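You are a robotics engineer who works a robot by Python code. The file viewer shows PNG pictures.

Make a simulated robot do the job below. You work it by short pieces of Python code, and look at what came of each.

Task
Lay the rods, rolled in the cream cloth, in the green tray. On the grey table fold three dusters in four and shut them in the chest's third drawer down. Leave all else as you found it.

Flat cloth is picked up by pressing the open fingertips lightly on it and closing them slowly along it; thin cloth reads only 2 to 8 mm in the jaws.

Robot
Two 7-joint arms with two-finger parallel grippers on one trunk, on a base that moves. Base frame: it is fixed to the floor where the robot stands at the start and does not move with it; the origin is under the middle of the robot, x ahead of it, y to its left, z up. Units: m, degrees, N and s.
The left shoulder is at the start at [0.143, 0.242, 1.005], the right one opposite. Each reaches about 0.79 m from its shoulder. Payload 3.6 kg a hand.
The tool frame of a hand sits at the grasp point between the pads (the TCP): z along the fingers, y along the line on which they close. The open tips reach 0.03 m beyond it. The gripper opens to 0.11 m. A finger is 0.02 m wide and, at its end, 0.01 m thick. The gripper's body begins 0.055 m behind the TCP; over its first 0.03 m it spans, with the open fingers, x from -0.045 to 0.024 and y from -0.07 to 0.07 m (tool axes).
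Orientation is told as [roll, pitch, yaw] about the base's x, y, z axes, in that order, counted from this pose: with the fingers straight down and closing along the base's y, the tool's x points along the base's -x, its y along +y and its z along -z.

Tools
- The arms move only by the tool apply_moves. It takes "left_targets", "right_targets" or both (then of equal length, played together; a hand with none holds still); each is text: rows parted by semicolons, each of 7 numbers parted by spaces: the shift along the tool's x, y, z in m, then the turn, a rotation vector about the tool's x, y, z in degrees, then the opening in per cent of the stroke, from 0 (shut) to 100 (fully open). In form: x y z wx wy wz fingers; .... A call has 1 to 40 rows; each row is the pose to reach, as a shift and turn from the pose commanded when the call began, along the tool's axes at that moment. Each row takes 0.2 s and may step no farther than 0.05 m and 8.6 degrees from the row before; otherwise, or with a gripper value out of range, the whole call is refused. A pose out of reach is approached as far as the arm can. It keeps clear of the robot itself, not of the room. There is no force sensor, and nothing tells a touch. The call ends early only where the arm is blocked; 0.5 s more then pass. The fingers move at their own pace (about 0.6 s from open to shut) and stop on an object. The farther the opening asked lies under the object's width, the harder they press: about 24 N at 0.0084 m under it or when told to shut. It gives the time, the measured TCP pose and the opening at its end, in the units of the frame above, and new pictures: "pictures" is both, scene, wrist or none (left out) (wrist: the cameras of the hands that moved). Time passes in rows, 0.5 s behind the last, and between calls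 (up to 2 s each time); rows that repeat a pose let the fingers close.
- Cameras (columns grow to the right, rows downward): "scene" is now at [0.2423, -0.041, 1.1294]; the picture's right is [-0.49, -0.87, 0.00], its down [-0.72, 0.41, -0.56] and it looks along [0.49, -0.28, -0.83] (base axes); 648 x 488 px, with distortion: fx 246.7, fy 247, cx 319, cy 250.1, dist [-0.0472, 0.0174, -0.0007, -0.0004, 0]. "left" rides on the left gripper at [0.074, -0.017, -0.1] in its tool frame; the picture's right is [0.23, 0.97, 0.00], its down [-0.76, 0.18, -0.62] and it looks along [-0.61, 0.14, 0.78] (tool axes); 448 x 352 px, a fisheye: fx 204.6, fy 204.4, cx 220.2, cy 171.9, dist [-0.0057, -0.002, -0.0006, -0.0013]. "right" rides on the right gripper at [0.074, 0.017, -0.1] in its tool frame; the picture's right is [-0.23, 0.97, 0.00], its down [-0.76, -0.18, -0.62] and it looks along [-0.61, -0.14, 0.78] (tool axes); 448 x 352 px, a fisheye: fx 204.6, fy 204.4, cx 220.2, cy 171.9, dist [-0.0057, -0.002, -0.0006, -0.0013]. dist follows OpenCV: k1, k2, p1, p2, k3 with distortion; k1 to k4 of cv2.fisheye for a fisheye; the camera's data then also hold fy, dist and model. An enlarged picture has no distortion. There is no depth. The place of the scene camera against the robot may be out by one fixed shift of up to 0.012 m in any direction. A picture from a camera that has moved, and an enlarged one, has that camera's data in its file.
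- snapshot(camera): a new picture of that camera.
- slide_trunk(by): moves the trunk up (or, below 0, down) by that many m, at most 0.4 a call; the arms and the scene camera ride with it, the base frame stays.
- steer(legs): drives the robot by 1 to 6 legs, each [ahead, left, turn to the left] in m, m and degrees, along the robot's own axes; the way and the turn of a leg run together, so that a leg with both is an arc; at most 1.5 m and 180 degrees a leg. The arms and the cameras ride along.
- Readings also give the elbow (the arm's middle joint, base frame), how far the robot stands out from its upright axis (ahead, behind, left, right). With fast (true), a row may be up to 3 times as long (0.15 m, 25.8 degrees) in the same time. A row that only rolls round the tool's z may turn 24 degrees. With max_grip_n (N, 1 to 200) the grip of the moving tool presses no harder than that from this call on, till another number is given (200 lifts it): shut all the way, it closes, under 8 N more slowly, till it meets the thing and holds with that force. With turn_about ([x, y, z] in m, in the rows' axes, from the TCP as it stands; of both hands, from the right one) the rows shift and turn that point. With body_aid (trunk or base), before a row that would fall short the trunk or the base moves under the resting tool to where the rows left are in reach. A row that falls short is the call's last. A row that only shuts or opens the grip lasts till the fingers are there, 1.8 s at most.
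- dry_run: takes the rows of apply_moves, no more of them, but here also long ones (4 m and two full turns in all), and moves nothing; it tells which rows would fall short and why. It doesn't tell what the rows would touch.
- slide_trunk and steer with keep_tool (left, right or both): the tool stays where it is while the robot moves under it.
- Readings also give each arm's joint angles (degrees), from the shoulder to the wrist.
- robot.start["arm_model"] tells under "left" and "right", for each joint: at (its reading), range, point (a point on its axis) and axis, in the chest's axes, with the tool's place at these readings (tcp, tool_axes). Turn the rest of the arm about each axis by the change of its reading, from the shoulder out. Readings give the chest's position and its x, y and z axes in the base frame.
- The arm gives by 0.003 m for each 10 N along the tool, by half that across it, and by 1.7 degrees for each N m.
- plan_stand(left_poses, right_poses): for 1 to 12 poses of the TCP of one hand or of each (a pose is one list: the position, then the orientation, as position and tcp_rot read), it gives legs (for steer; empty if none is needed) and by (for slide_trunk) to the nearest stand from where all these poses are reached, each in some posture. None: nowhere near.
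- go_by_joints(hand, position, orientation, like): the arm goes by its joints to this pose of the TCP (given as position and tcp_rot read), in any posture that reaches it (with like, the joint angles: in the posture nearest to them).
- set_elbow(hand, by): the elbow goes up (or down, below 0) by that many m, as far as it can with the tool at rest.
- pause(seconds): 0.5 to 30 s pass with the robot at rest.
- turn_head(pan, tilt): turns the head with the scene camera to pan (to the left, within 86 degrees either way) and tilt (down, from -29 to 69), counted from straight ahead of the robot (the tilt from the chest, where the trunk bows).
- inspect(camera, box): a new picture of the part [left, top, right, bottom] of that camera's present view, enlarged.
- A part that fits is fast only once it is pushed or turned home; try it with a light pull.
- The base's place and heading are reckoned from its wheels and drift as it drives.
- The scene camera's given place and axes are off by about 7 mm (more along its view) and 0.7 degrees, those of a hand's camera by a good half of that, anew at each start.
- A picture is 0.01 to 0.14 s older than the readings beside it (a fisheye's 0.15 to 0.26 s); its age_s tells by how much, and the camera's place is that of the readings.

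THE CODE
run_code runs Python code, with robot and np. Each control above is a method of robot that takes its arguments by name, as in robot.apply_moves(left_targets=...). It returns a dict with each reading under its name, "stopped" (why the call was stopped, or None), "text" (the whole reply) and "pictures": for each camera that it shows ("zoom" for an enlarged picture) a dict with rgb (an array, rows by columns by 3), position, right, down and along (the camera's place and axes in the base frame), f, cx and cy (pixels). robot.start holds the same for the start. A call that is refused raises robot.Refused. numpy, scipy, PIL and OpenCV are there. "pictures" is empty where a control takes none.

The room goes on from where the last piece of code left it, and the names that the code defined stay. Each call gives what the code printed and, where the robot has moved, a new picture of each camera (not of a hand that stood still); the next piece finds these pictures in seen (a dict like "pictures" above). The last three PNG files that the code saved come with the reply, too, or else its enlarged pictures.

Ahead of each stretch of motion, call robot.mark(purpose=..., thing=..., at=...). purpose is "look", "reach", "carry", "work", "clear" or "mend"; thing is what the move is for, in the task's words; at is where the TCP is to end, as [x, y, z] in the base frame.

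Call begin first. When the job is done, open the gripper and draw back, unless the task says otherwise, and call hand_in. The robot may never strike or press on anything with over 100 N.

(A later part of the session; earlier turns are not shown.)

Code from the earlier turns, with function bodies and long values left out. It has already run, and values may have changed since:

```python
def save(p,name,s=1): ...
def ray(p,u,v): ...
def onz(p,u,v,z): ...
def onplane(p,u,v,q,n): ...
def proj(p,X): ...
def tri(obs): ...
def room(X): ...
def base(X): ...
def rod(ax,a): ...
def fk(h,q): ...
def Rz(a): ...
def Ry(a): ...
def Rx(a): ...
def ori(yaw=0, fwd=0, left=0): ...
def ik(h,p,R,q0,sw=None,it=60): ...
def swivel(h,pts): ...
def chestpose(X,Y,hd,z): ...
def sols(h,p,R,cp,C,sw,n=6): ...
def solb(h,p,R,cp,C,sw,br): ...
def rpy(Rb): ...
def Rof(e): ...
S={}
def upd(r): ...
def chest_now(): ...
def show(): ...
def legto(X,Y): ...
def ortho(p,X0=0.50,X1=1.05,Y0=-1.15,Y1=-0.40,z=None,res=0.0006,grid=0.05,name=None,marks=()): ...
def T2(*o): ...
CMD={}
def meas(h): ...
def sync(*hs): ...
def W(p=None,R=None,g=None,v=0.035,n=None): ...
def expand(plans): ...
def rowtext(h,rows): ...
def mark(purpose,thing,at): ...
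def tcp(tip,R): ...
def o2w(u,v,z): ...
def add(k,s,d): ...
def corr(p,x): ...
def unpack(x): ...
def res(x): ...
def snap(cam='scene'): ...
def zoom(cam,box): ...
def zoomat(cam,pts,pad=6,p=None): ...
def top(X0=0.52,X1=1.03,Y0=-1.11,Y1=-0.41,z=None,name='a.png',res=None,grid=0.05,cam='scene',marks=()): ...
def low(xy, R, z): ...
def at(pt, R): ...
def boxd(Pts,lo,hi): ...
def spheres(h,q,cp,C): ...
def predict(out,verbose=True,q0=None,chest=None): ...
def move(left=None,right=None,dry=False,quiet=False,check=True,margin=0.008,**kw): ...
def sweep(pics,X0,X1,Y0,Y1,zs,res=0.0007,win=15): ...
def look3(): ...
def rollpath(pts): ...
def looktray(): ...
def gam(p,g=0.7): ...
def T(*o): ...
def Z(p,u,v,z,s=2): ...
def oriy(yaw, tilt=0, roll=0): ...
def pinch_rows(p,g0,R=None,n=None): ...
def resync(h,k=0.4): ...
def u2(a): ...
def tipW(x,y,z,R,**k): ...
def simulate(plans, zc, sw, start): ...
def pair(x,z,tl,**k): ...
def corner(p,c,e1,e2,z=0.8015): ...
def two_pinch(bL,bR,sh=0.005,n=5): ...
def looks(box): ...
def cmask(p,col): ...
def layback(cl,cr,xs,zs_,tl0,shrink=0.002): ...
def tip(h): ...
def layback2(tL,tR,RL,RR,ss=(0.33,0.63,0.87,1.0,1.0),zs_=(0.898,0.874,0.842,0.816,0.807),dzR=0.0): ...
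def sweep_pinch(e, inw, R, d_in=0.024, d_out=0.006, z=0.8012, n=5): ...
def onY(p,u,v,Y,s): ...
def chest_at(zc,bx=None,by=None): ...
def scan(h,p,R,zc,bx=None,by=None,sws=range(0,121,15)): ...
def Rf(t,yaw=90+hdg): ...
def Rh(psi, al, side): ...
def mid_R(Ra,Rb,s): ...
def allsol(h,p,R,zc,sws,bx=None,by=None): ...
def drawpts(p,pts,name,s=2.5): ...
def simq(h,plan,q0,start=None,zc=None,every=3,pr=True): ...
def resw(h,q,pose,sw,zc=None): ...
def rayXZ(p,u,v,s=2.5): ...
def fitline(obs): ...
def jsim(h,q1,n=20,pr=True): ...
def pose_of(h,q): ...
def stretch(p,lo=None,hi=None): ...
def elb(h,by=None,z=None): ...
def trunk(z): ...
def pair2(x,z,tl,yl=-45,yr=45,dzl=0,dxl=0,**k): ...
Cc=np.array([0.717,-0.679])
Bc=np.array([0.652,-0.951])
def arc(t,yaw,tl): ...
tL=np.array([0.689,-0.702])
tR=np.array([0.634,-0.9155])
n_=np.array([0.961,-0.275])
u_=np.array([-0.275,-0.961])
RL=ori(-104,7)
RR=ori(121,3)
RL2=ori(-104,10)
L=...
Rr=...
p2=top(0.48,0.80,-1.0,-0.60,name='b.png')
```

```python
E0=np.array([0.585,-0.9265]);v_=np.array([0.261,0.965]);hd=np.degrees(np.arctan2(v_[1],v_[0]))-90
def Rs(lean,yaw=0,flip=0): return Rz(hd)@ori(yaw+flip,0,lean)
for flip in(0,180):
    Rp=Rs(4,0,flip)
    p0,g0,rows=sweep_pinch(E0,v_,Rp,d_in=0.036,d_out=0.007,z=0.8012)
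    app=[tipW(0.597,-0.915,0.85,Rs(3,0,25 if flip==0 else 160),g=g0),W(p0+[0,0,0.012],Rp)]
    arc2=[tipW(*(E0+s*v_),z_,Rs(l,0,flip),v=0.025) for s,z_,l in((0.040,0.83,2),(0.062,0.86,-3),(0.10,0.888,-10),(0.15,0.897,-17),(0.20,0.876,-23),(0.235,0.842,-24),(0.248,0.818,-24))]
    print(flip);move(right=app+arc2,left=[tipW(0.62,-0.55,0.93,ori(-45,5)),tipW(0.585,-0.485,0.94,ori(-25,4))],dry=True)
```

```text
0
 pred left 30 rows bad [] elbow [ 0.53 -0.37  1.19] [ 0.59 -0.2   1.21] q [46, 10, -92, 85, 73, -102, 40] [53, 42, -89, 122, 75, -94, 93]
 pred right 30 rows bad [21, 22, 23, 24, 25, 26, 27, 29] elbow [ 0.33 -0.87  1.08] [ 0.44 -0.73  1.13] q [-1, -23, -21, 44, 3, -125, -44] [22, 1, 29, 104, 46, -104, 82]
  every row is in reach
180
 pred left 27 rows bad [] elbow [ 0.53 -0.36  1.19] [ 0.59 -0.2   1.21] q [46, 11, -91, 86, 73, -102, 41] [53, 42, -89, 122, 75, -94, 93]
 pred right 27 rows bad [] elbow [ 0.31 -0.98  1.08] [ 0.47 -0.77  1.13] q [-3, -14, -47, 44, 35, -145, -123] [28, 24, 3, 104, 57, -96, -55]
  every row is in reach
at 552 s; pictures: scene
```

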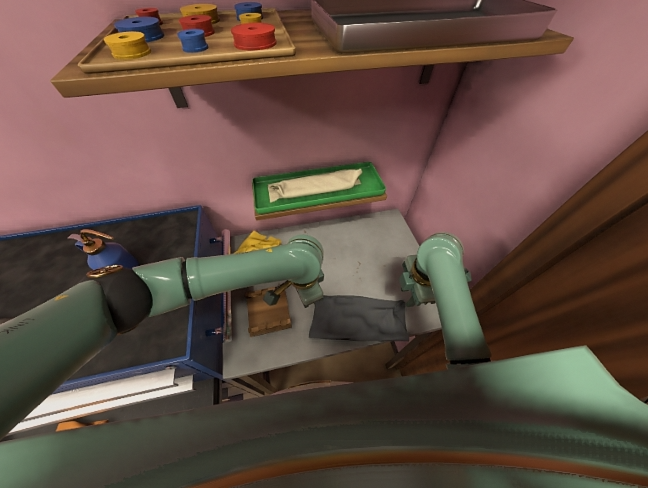

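```python
mark('reach','grey duster',p0)
move(right=app,left=[tipW(0.63,-0.56,0.93,ori(-48,5)),tipW(0.59,-0.49,0.94,ori(-25,4))])
z4=zoom('right',[130,40,310,200]);save(stretch(z4,5,130),'a.png',1.8)
z6=zoomat('scene',[[0.52,-0.84,0.80],[0.68,-0.84,0.80],[0.68,-0.97,0.80],[0.52,-0.97,0.80]],1);save(stretch(z6,5,130),'b.png',1.3)
```

```text
left at [ 0.5869 -0.4902  0.9718] err mm [-1.  -0.2  1.9] rot [-0.2 -0.3  0.1] gap 0.0361 elb [ 0.53 -0.21  1.21] q [46, 40, -88, 121, 73, -102, 93] chest z 1.3884
right at [ 0.5889 -0.9126  0.8438] err mm [0.6 1.9 0.7] rot [-0.3  0.1  0.1] gap 0.0432 elb [ 0.31 -0.98  1.1 ] q [-3, 24, -16, 93, 54, -96, -123] chest z 1.3884
at 555 s; pictures: scene, right, left, a.png, b.png
```

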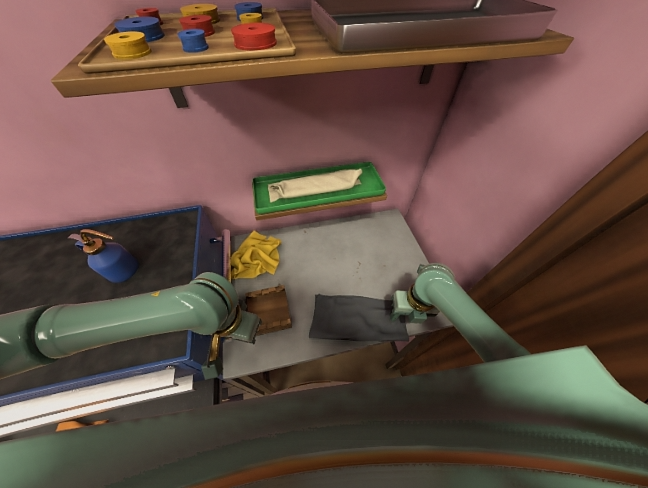

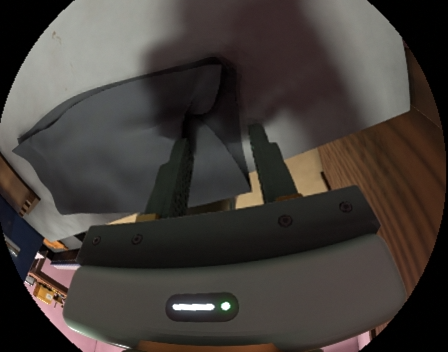

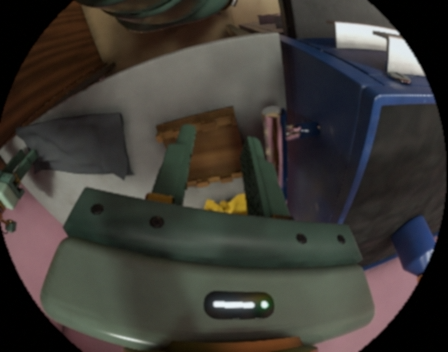

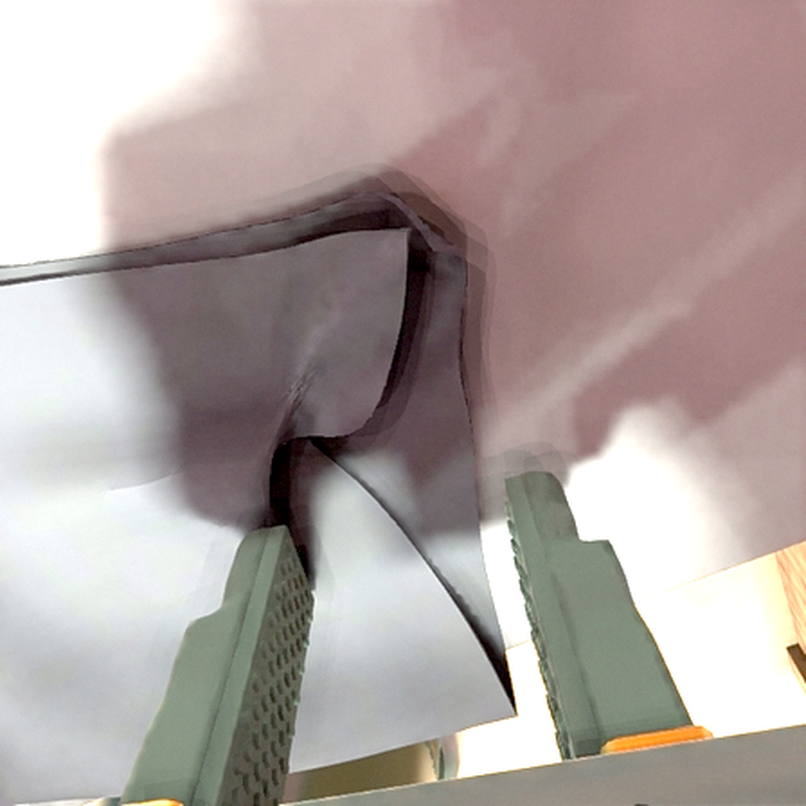

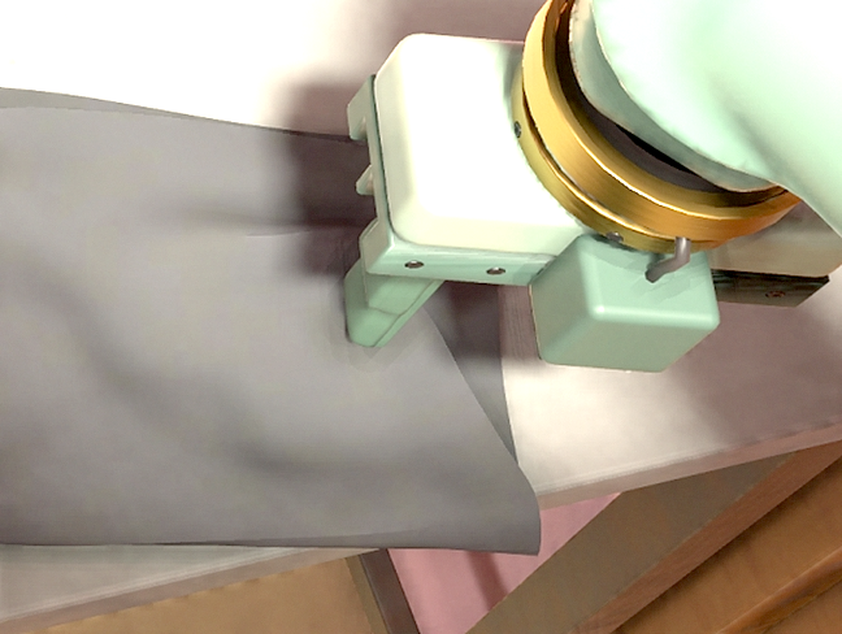

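```python
e=meas('right')[0]-CMD['right'][0]
p0,g0,rows=sweep_pinch(E0+[-0.002,0.0005],v_,Rp,d_in=0.036,d_out=0.007,z=0.8013,n=6)
for w in rows:
    if w['p'] is not None: w['p']=w['p']-e
move(right=rows)
save(stretch(zoom('right',[130,40,310,200]),5,130),'c.png',1.3)
if S['right_finger_gap']>0.002:
    mark('work','grey duster',[*(E0+0.248*v_),0.845])
    move(right=arc2[:5])
    p2=top(0.48,0.80,-0.92,-0.58,name='b.png');ortho(dict(p2,rgb=stretch(p2,15,150)),0.48,0.80,-0.92,-0.58,0.803,0.00038,0.05,'b.png')
    save(gam(snap('right'),0.55),'a.png',2)
```

```text
right at [ 0.5893 -0.8983  0.8301] err mm [-1.2 -0.2  0.3] rot [-0.3 -0.2  0. ] gap 0.006 elb [ 0.31 -0.97  1.1 ] q [-2, 22, -18, 91, 52, -94, -123] chest z 1.3885
right at [ 0.641  -0.7199  0.9013] err mm [ 0.7  2.2 -2.3] rot [-0.1  0.   0. ] gap 0.0029 elb [ 0.42 -0.81  1.1 ] q [18, -6, -38, 74, 44, -140, -79] chest z 1.3877
b.png X=0.800-v*0.000337 Y=-0.580-u*0.000337
at 565 s; pictures: scene, right, c.png, b.png, a.png
```

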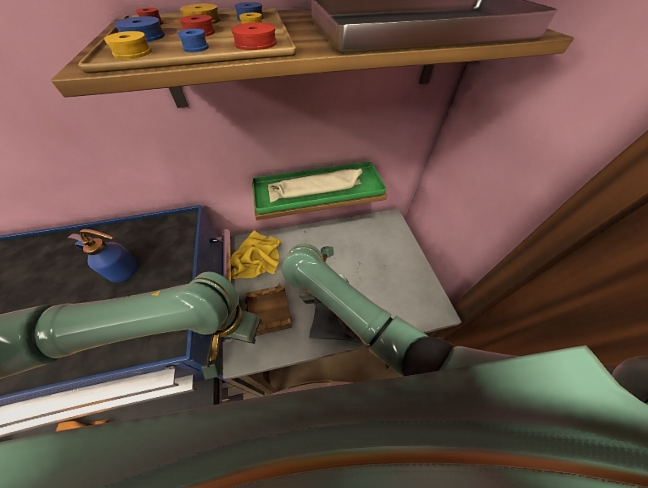

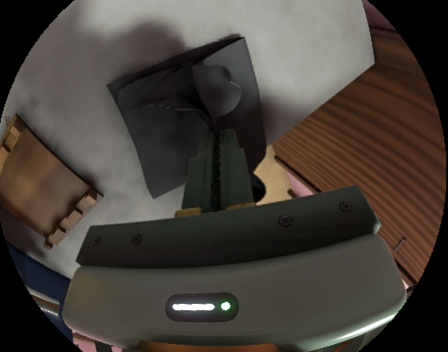

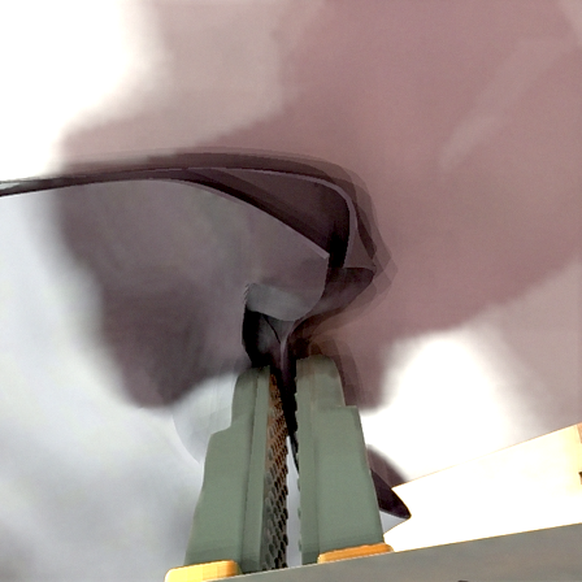

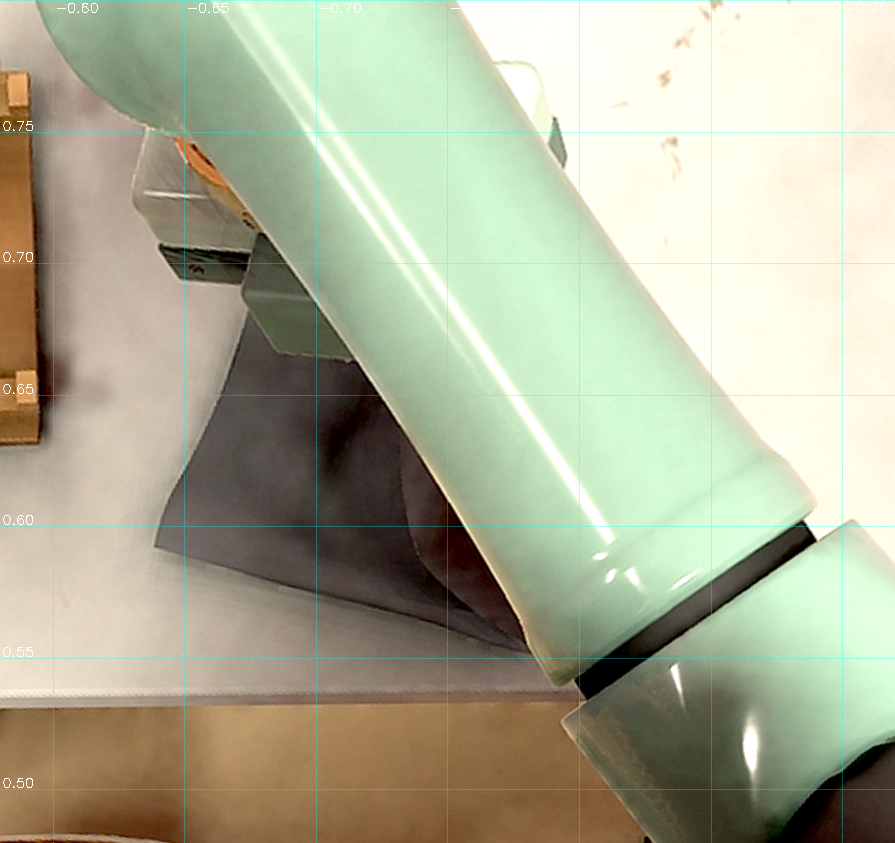

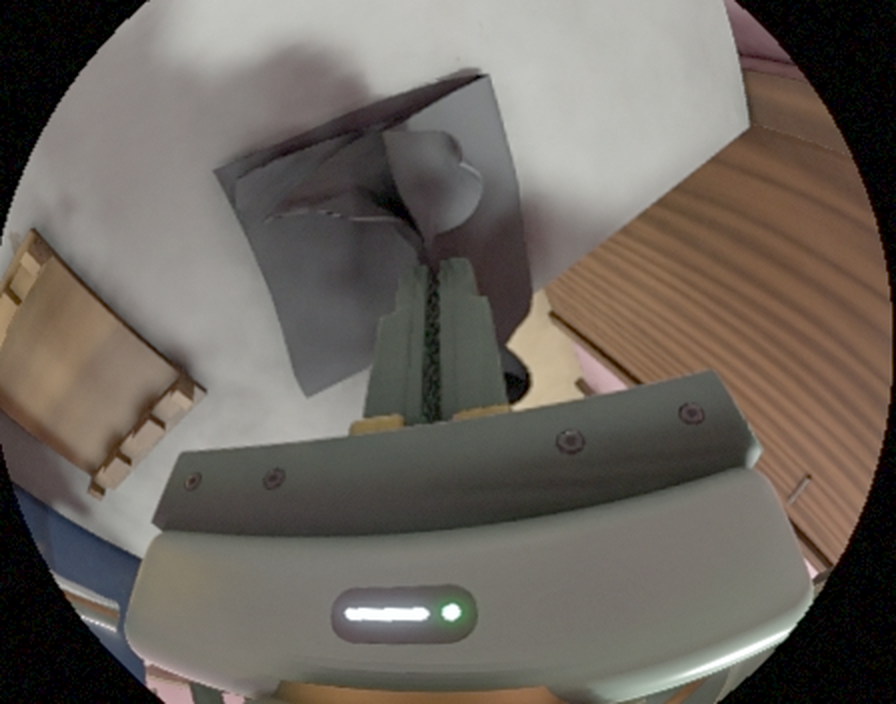

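```python
zr=zoom('right',[95,25,285,215]);save(stretch(zr,5,110),'a.png',2.2)
pl0=snap('left');save(gam(pl0,0.55),'b.png',2)
zl=zoomat('left',[[0.55,-0.64,0.8],[0.73,-0.68,0.8],[0.55,-0.8,0.9],[0.72,-0.8,0.9],[0.63,-0.7,0.92]],4);save(stretch(zl,5,120),'c.png',2)
```

```text
at 565 s; pictures: a.png, b.png, c.png
```

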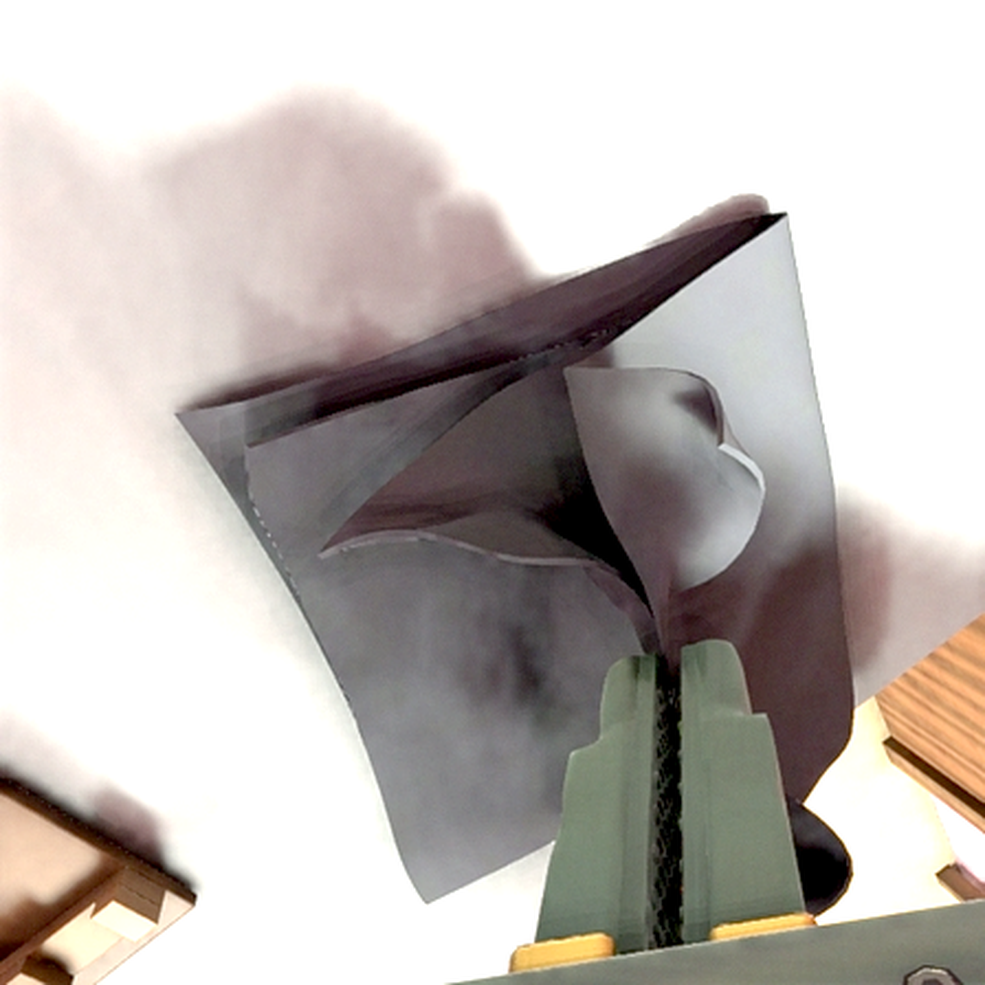

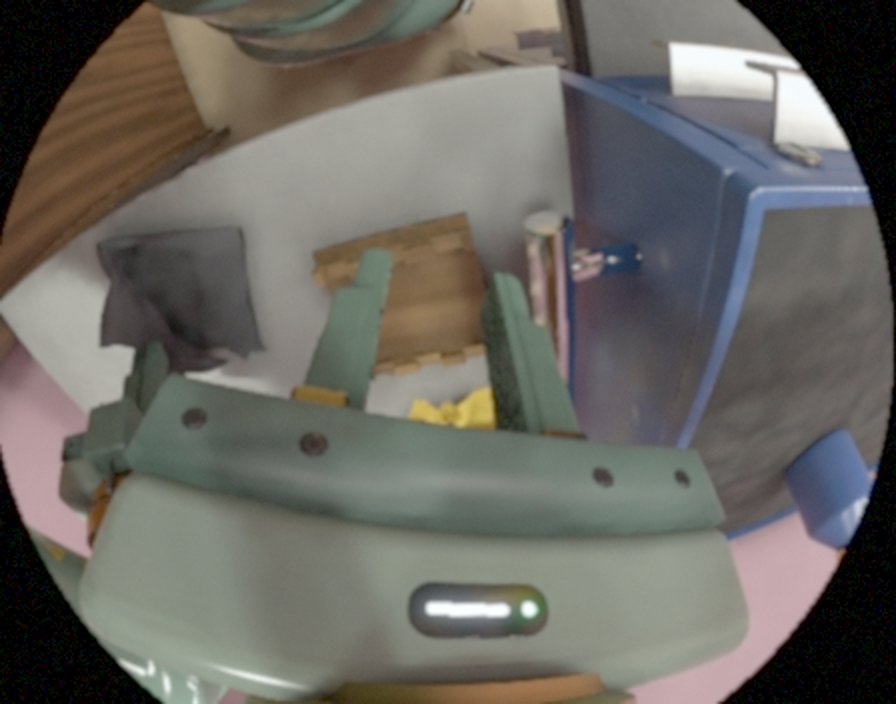

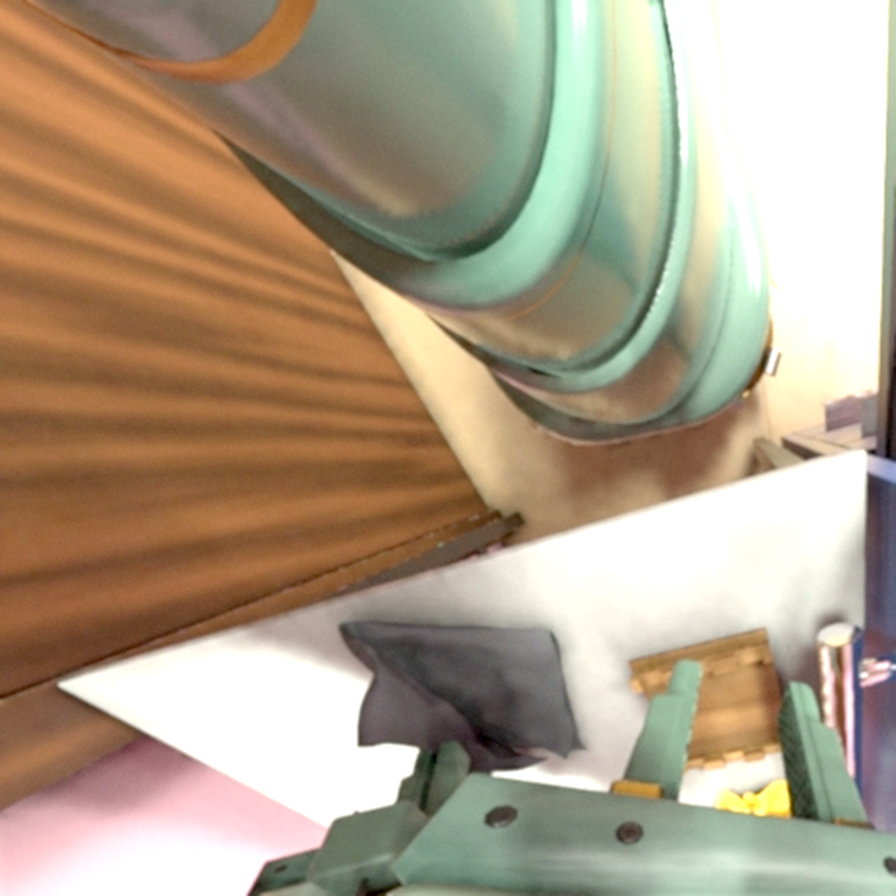

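```python
move(right=[tipW(*(E0+0.233*v_),0.843,Rs(-25,0,180),v=0.02),tipW(*(E0+0.246*v_),0.819,Rs(-25,0,180),v=0.015)])
save(stretch(zoom('right',[75,15,305,215]),5,110),'c.png',1.6)
mark('clear','grey duster',[0.66,-0.72,0.92])
move(right=[tipW(*(E0+0.262*v_),0.816,Rs(-12,0,180),g=0.036,n=3),tipW(*(E0+0.283*v_),0.8135,Rs(-2,0,180),v=0.012),tipW(*(E0+0.283*v_),0.85,Rs(0,0,180)),tipW(0.665,-0.72,0.895,Rs(0,0,172)),tipW(0.69,-0.80,0.91,Rs(0,0,150))])
p2=top(0.50,0.78,-0.86,-0.58,name='b.png');ortho(dict(p2,rgb=stretch(p2,15,130)),0.50,0.78,-0.86,-0.58,0.805,0.0003,0.05,'b.png')
save(gam(snap('right'),0.55),'a.png',2)
```

```text
right at [ 0.6508 -0.6756  0.8419] err mm [-1.7  1.3 -4.3] rot [-0.   0.  -0.2] gap 0.0029 elb [ 0.48 -0.78  1.14] q [33, -12, -60, 41, 48, -112, -80] chest z 1.388
right at [ 0.6887 -0.7987  0.938 ] err mm [-1.3  1.3 -2. ] rot [-0.3  0.3  0. ] gap 0.0361 elb [ 0.44 -0.94  1.12] q [23, 17, -37, 90, 68, -122, -61] chest z 1.388
b.png X=0.780-v*0.000295 Y=-0.580-u*0.000295
at 570 s; pictures: scene, right, c.png, b.png, a.png
```

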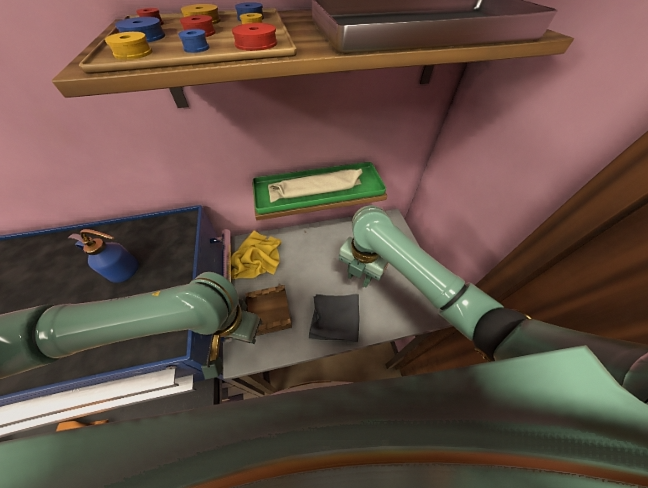

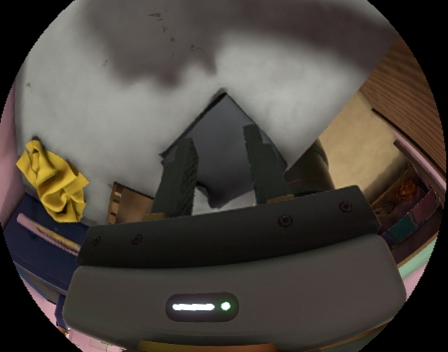

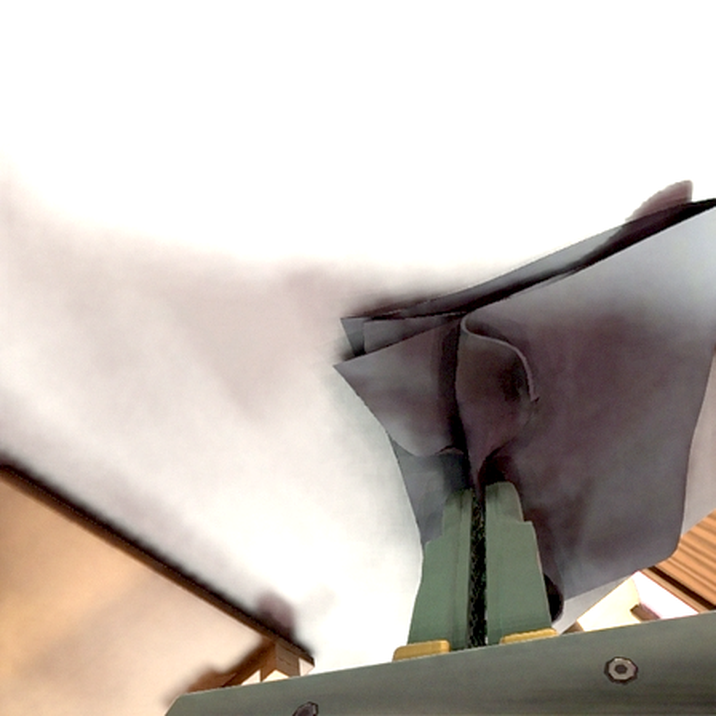

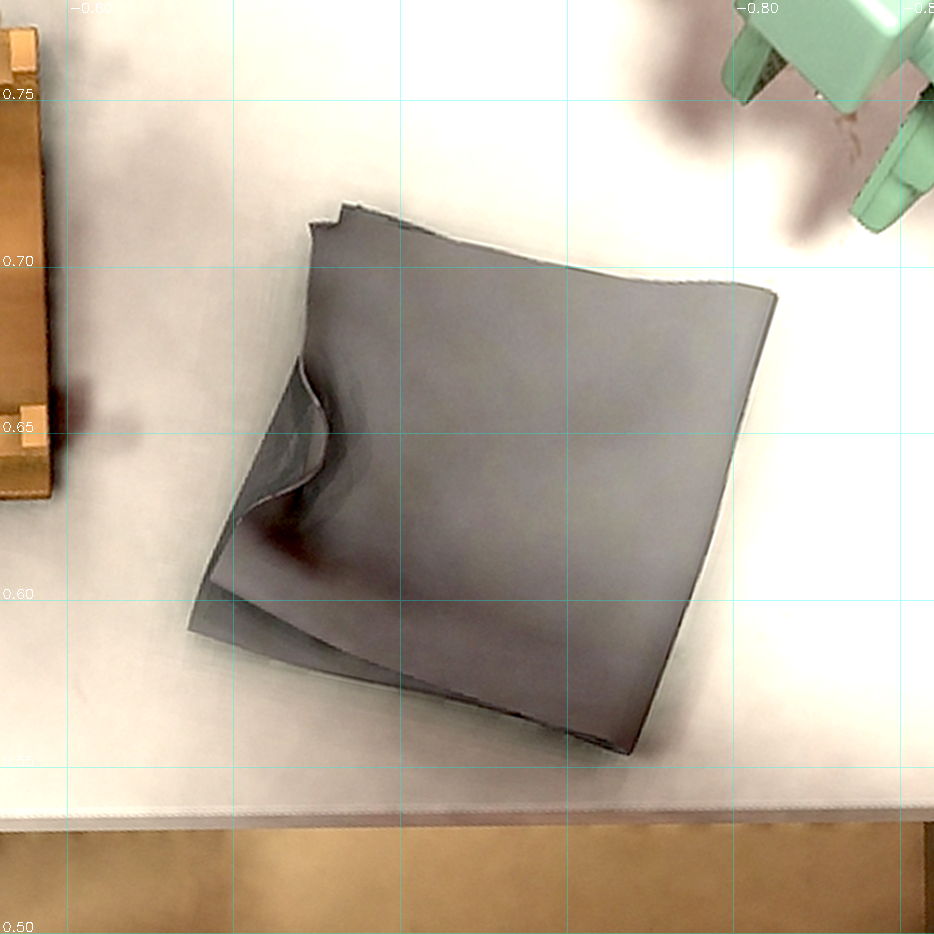

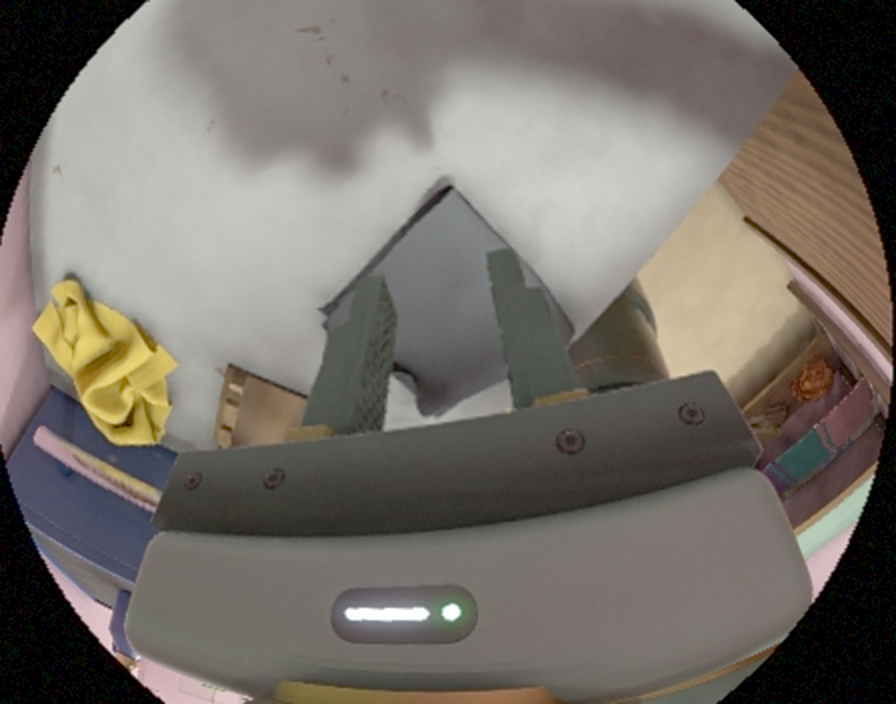

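```python
E1=np.array([0.664,-0.6635]);v1=np.array([0.30,0.954]);hd=np.degrees(np.arctan2(v1[1],v1[0]))-90
Rp=Rs(-3)
p0,g0,rows=sweep_pinch(E1,-v1,Rp,d_in=0.044,d_out=0.010,z=0.8016,n=7)
L=[tipW(0.63,-0.60,0.92,ori(-22,2),g=g0),W(p0+[0,0,0.05],Rp)]
Rr=[tipW(0.71,-0.86,0.91,ori(105,6)),tipW(0.72,-0.89,0.905,ori(70,10))]
mark('reach','grey duster',p0)
move(left=L,right=Rr,dry=True)
move(left=L,right=Rr)
```

```text
pred left 9 rows bad [] elbow [ 0.55 -0.42  1.16] [ 0.57 -0.23  1.2 ] q [45, 0, -88, 64, 73, -103, 79] [49, 35, -84, 116, 79, -87, 95]
 pred right 9 rows bad [] elbow [ 0.4  -0.96  1.1 ] [ 0.43 -0.95  1.11] q [15, 18, -34, 91, 54, -120, -57] [22, 21, -18, 92, 67, -109, -21]
  every row is in reach
left at [ 0.6596 -0.6759  0.8828] err mm [0.2 2.3 1.2] rot [ 0.  -0.2 -0.1] gap 0.0542 elb [ 0.55 -0.41  1.16] q [45, 1, -84, 65, 72, -87, 79] chest z 1.3881
right at [ 0.7146 -0.8886  0.931 ] err mm [-0.1  1.4 -3.5] rot [-0.   0.  -0.1] gap 0.0361 elb [ 0.4  -0.95  1.1 ] q [15, 18, -19, 92, 53, -108, -21] chest z 1.3881
at 572 s; pictures: scene, right, left
```

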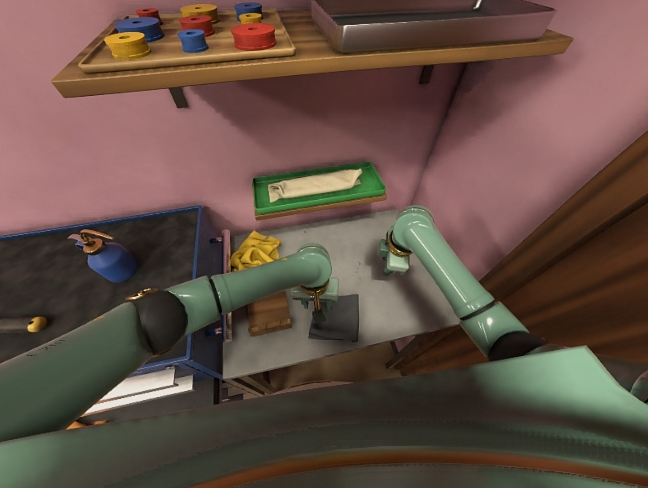

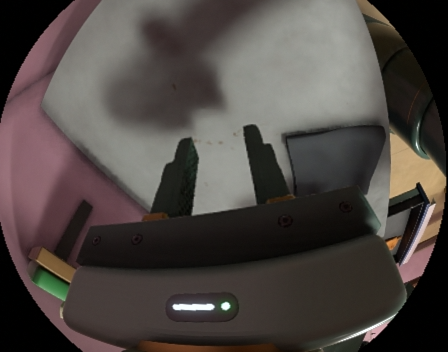

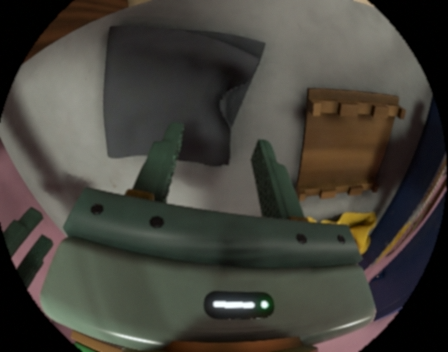

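```python
trunk(1.331)
move(left=[W(p0+[0,0,0.012],Rp)])
save(stretch(zoom('left',[110,20,330,210]),5,130),'a.png',1.8)
```

```text
t 573.4 stop None base [ 0.2955 -0.6162] -3.7 chest [ 0.3133 -0.6154  1.3313] out [0.486, 0.311, 0.305, 0.391]
  left [ 0.661  -0.6773  0.8823] z [-0.01 -0.05 -1.  ] y [ 0.3   0.95 -0.05] gap 0.0542 elb [ 0.58  -0.392  1.122] q [50.0, 5.0, -84.0, 79.0, 79.0, -98.0, 90.0] sw 62
  right [ 0.7149 -0.8887  0.9314] z [ 0.17  0.   -0.98] y [-0.93  0.34 -0.16] gap 0.0361 elb [ 0.409 -0.948  1.045] q [16.0, 17.0, -14.0, 102.0, 62.0, -125.0, -12.0] sw 23
left at [ 0.6575 -0.6787  0.8446] err mm [-1.9 -0.4  1. ] rot [ 0.1  0.1 -0. ] gap 0.0542 elb [ 0.57 -0.4   1.11] q [47, 2, -85, 72, 74, -91, 84] chest z 1.3313
at 574 s; pictures: scene, left, a.png
```

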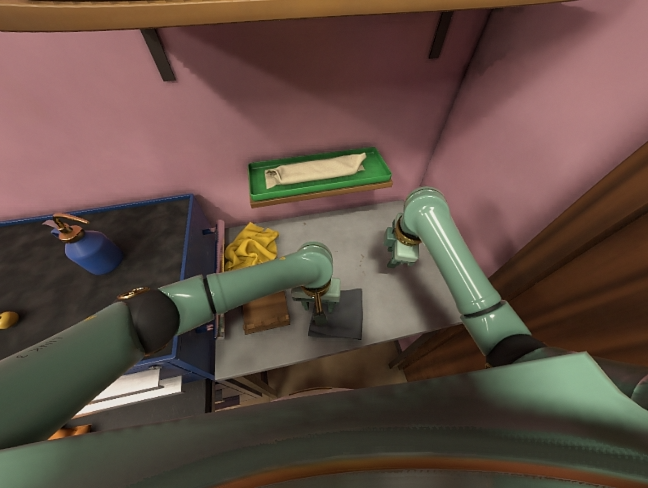

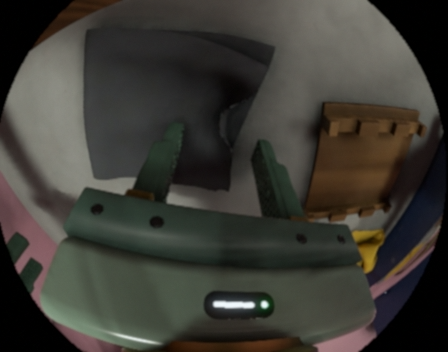

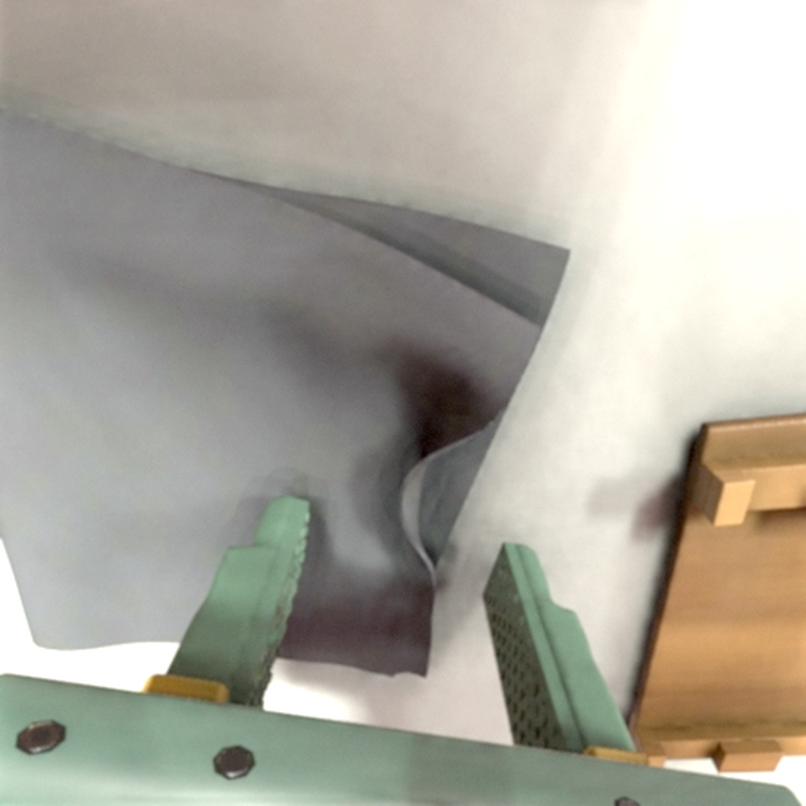

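```python
e=meas('left')[0]-CMD['left'][0]
p0,g0,rows=sweep_pinch(E1-0.002*v1,-v1,Rp,d_in=0.044,d_out=0.010,z=0.8016,n=7)
for w in rows:
    if w['p'] is not None: w['p']=w['p']-e
move(left=rows)
save(stretch(zoom('left',[130,40,310,200]),5,130),'c.png',1.5)
t_=tip('left');print(t_)
if S['left_finger_gap']>0.003:
    mark('carry','grey duster',[0.62,-0.65,0.98])
    move(left=[tipW(t_[0]-0.002,t_[1]-0.006,0.83,Rp,v=0.015),tipW(t_[0]-0.006,t_[1]-0.018,0.87,Rp,v=0.02)])
    save(stretch(zoom('left',[110,20,330,210]),5,130),'a.png',1.8)
    zs=zoomat('scene',[[0.55,-0.62,0.8],[0.73,-0.62,0.8],[0.73,-0.83,0.8],[0.55,-0.83,0.8]],2);save(stretch(zs,10,130),'b.png',1.5)
```

```text
left at [ 0.6528 -0.7009  0.8341] err mm [-0.7  1.6  4.4] rot [ 0.   0.  -0.2] gap 0.0063 elb [ 0.56 -0.43  1.11] q [46, -2, -85, 65, 72, -89, 82] chest z 1.3313
[ 0.653  -0.7041  0.7998]
left at [ 0.6459 -0.719   0.9011] err mm [-1.6  1.6  1.1] rot [-0.1  0.  -0. ] gap 0.0036 elb [ 0.58 -0.43  1.13] q [51, -2, -83, 76, 80, -102, 94] chest z 1.3313
at 583 s; pictures: scene, left, c.png, a.png, b.png
```

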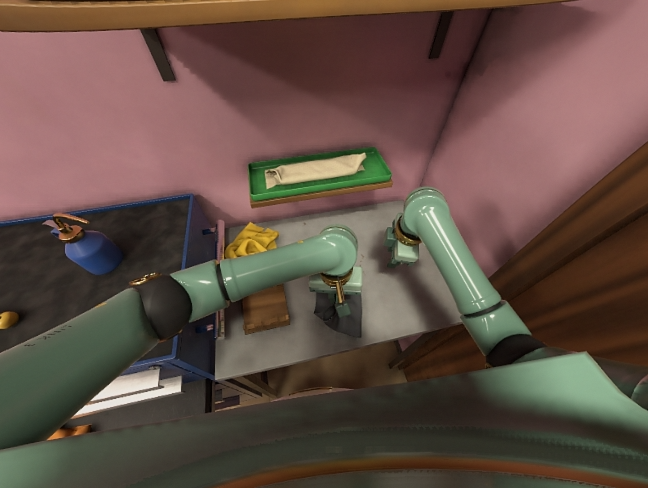

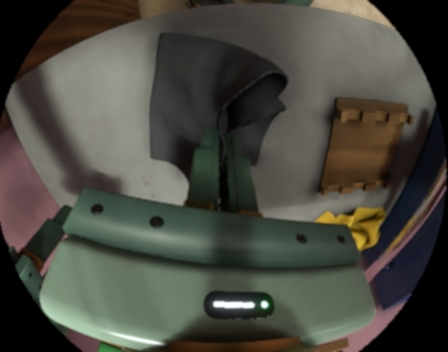

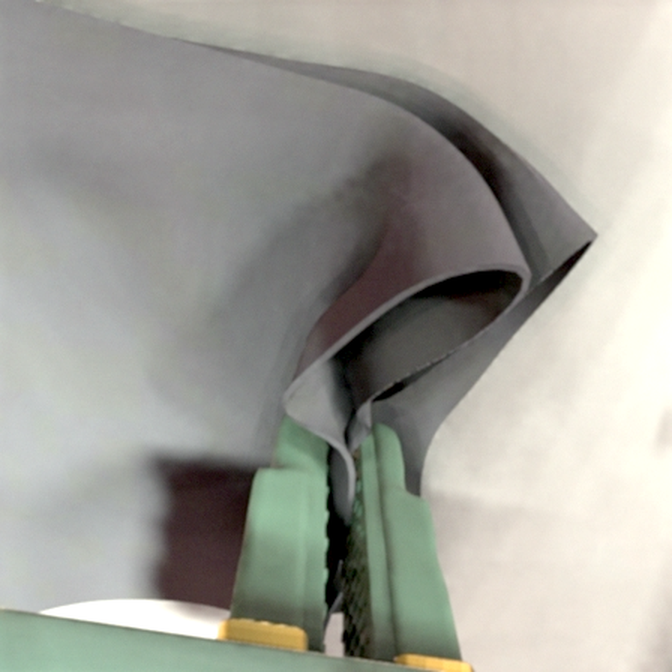

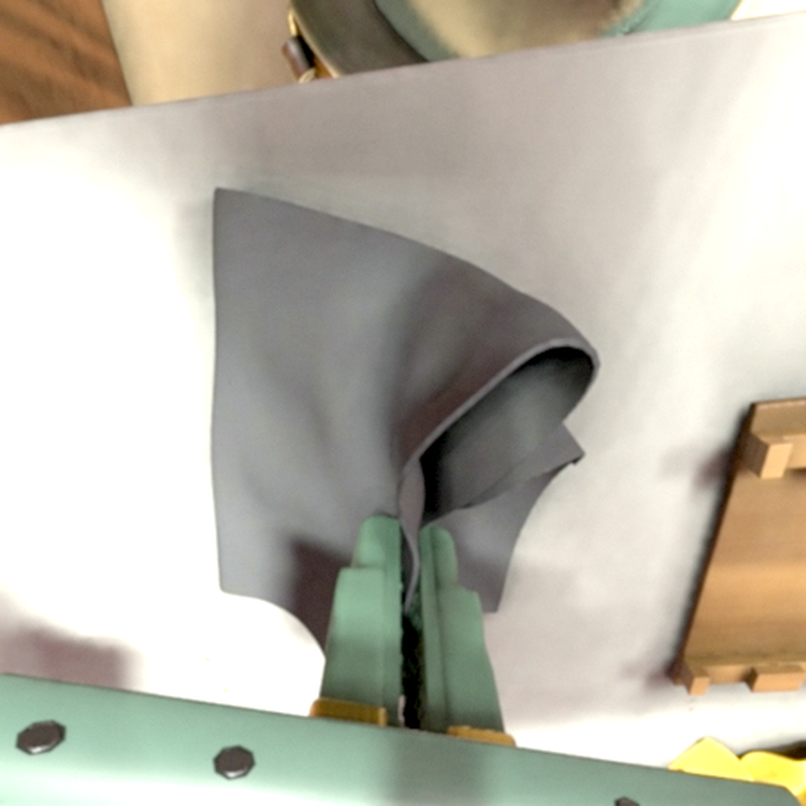

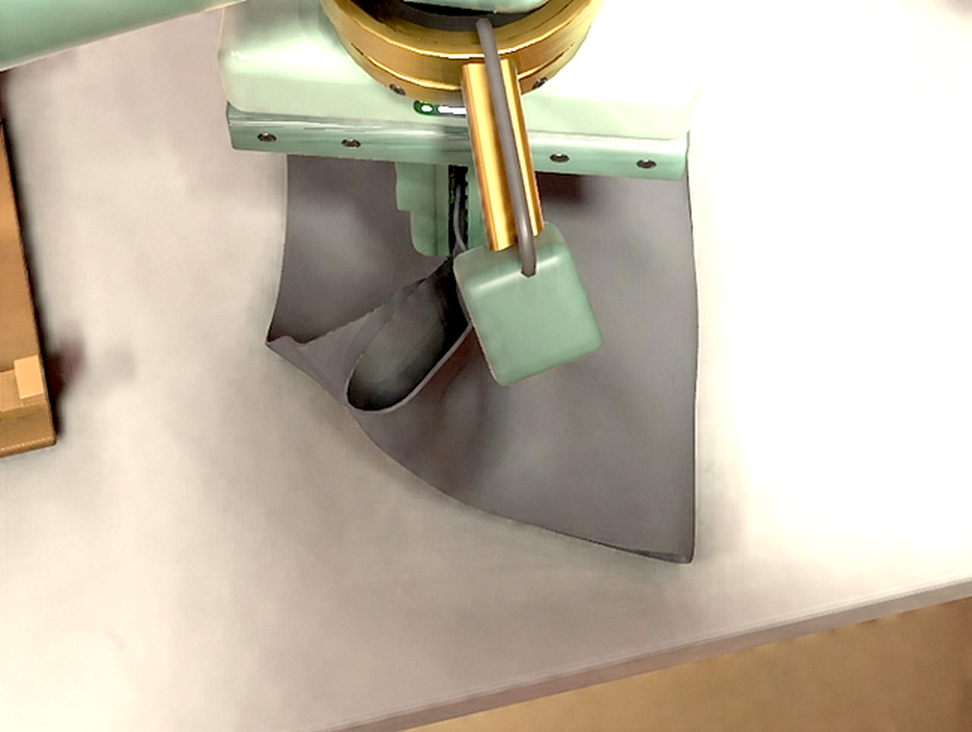

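```python
c0=t_[:2]
mark('mend','grey duster',[0.64,-0.75,0.9])
L=[tipW(*(c0-0.006*v1),0.835,Rp,v=0.02),tipW(*(c0+0.002*v1),0.810,Rs(0),v=0.015),tipW(*(c0+0.020*v1),0.812,Rs(0),g=0.04,n=3),tipW(*(c0+0.044*v1),0.811,Rs(0),v=0.012),tipW(*(c0+0.044*v1),0.845,Rs(0,-8)),tipW(0.66,-0.68,0.885,Rs(0,-50)),tipW(0.645,-0.73,0.885,Rs(0,-125))]
move(left=L,dry=True)
move(left=L)
p2=top(0.50,0.78,-0.86,-0.58,name='b.png');ortho(dict(p2,rgb=stretch(p2,15,130)),0.50,0.78,-0.86,-0.58,0.805,0.0003,0.05,'b.png')
p=snap('left');save(gam(p,0.55),'a.png',2)
```

```text
pred left 27 rows bad [] elbow [ 0.56 -0.45  1.11] [ 0.6  -0.39  1.15] q [47, -5, -89, 64, 73, -104, -27] [57, 5, -83, 82, 86, -93, 91]
  every row is in reach
left at [ 0.645  -0.7284  0.9163] err mm [-0.   1.6  1.3] rot [ 0.2  0.3 -0. ] gap 0.0405 elb [ 0.59 -0.45  1.15] q [57, -5, -89, 74, 86, -102, -26] chest z 1.3317
b.png X=0.780-v*0.000295 Y=-0.580-u*0.000295
at 589 s; pictures: scene, left, b.png, a.png
```

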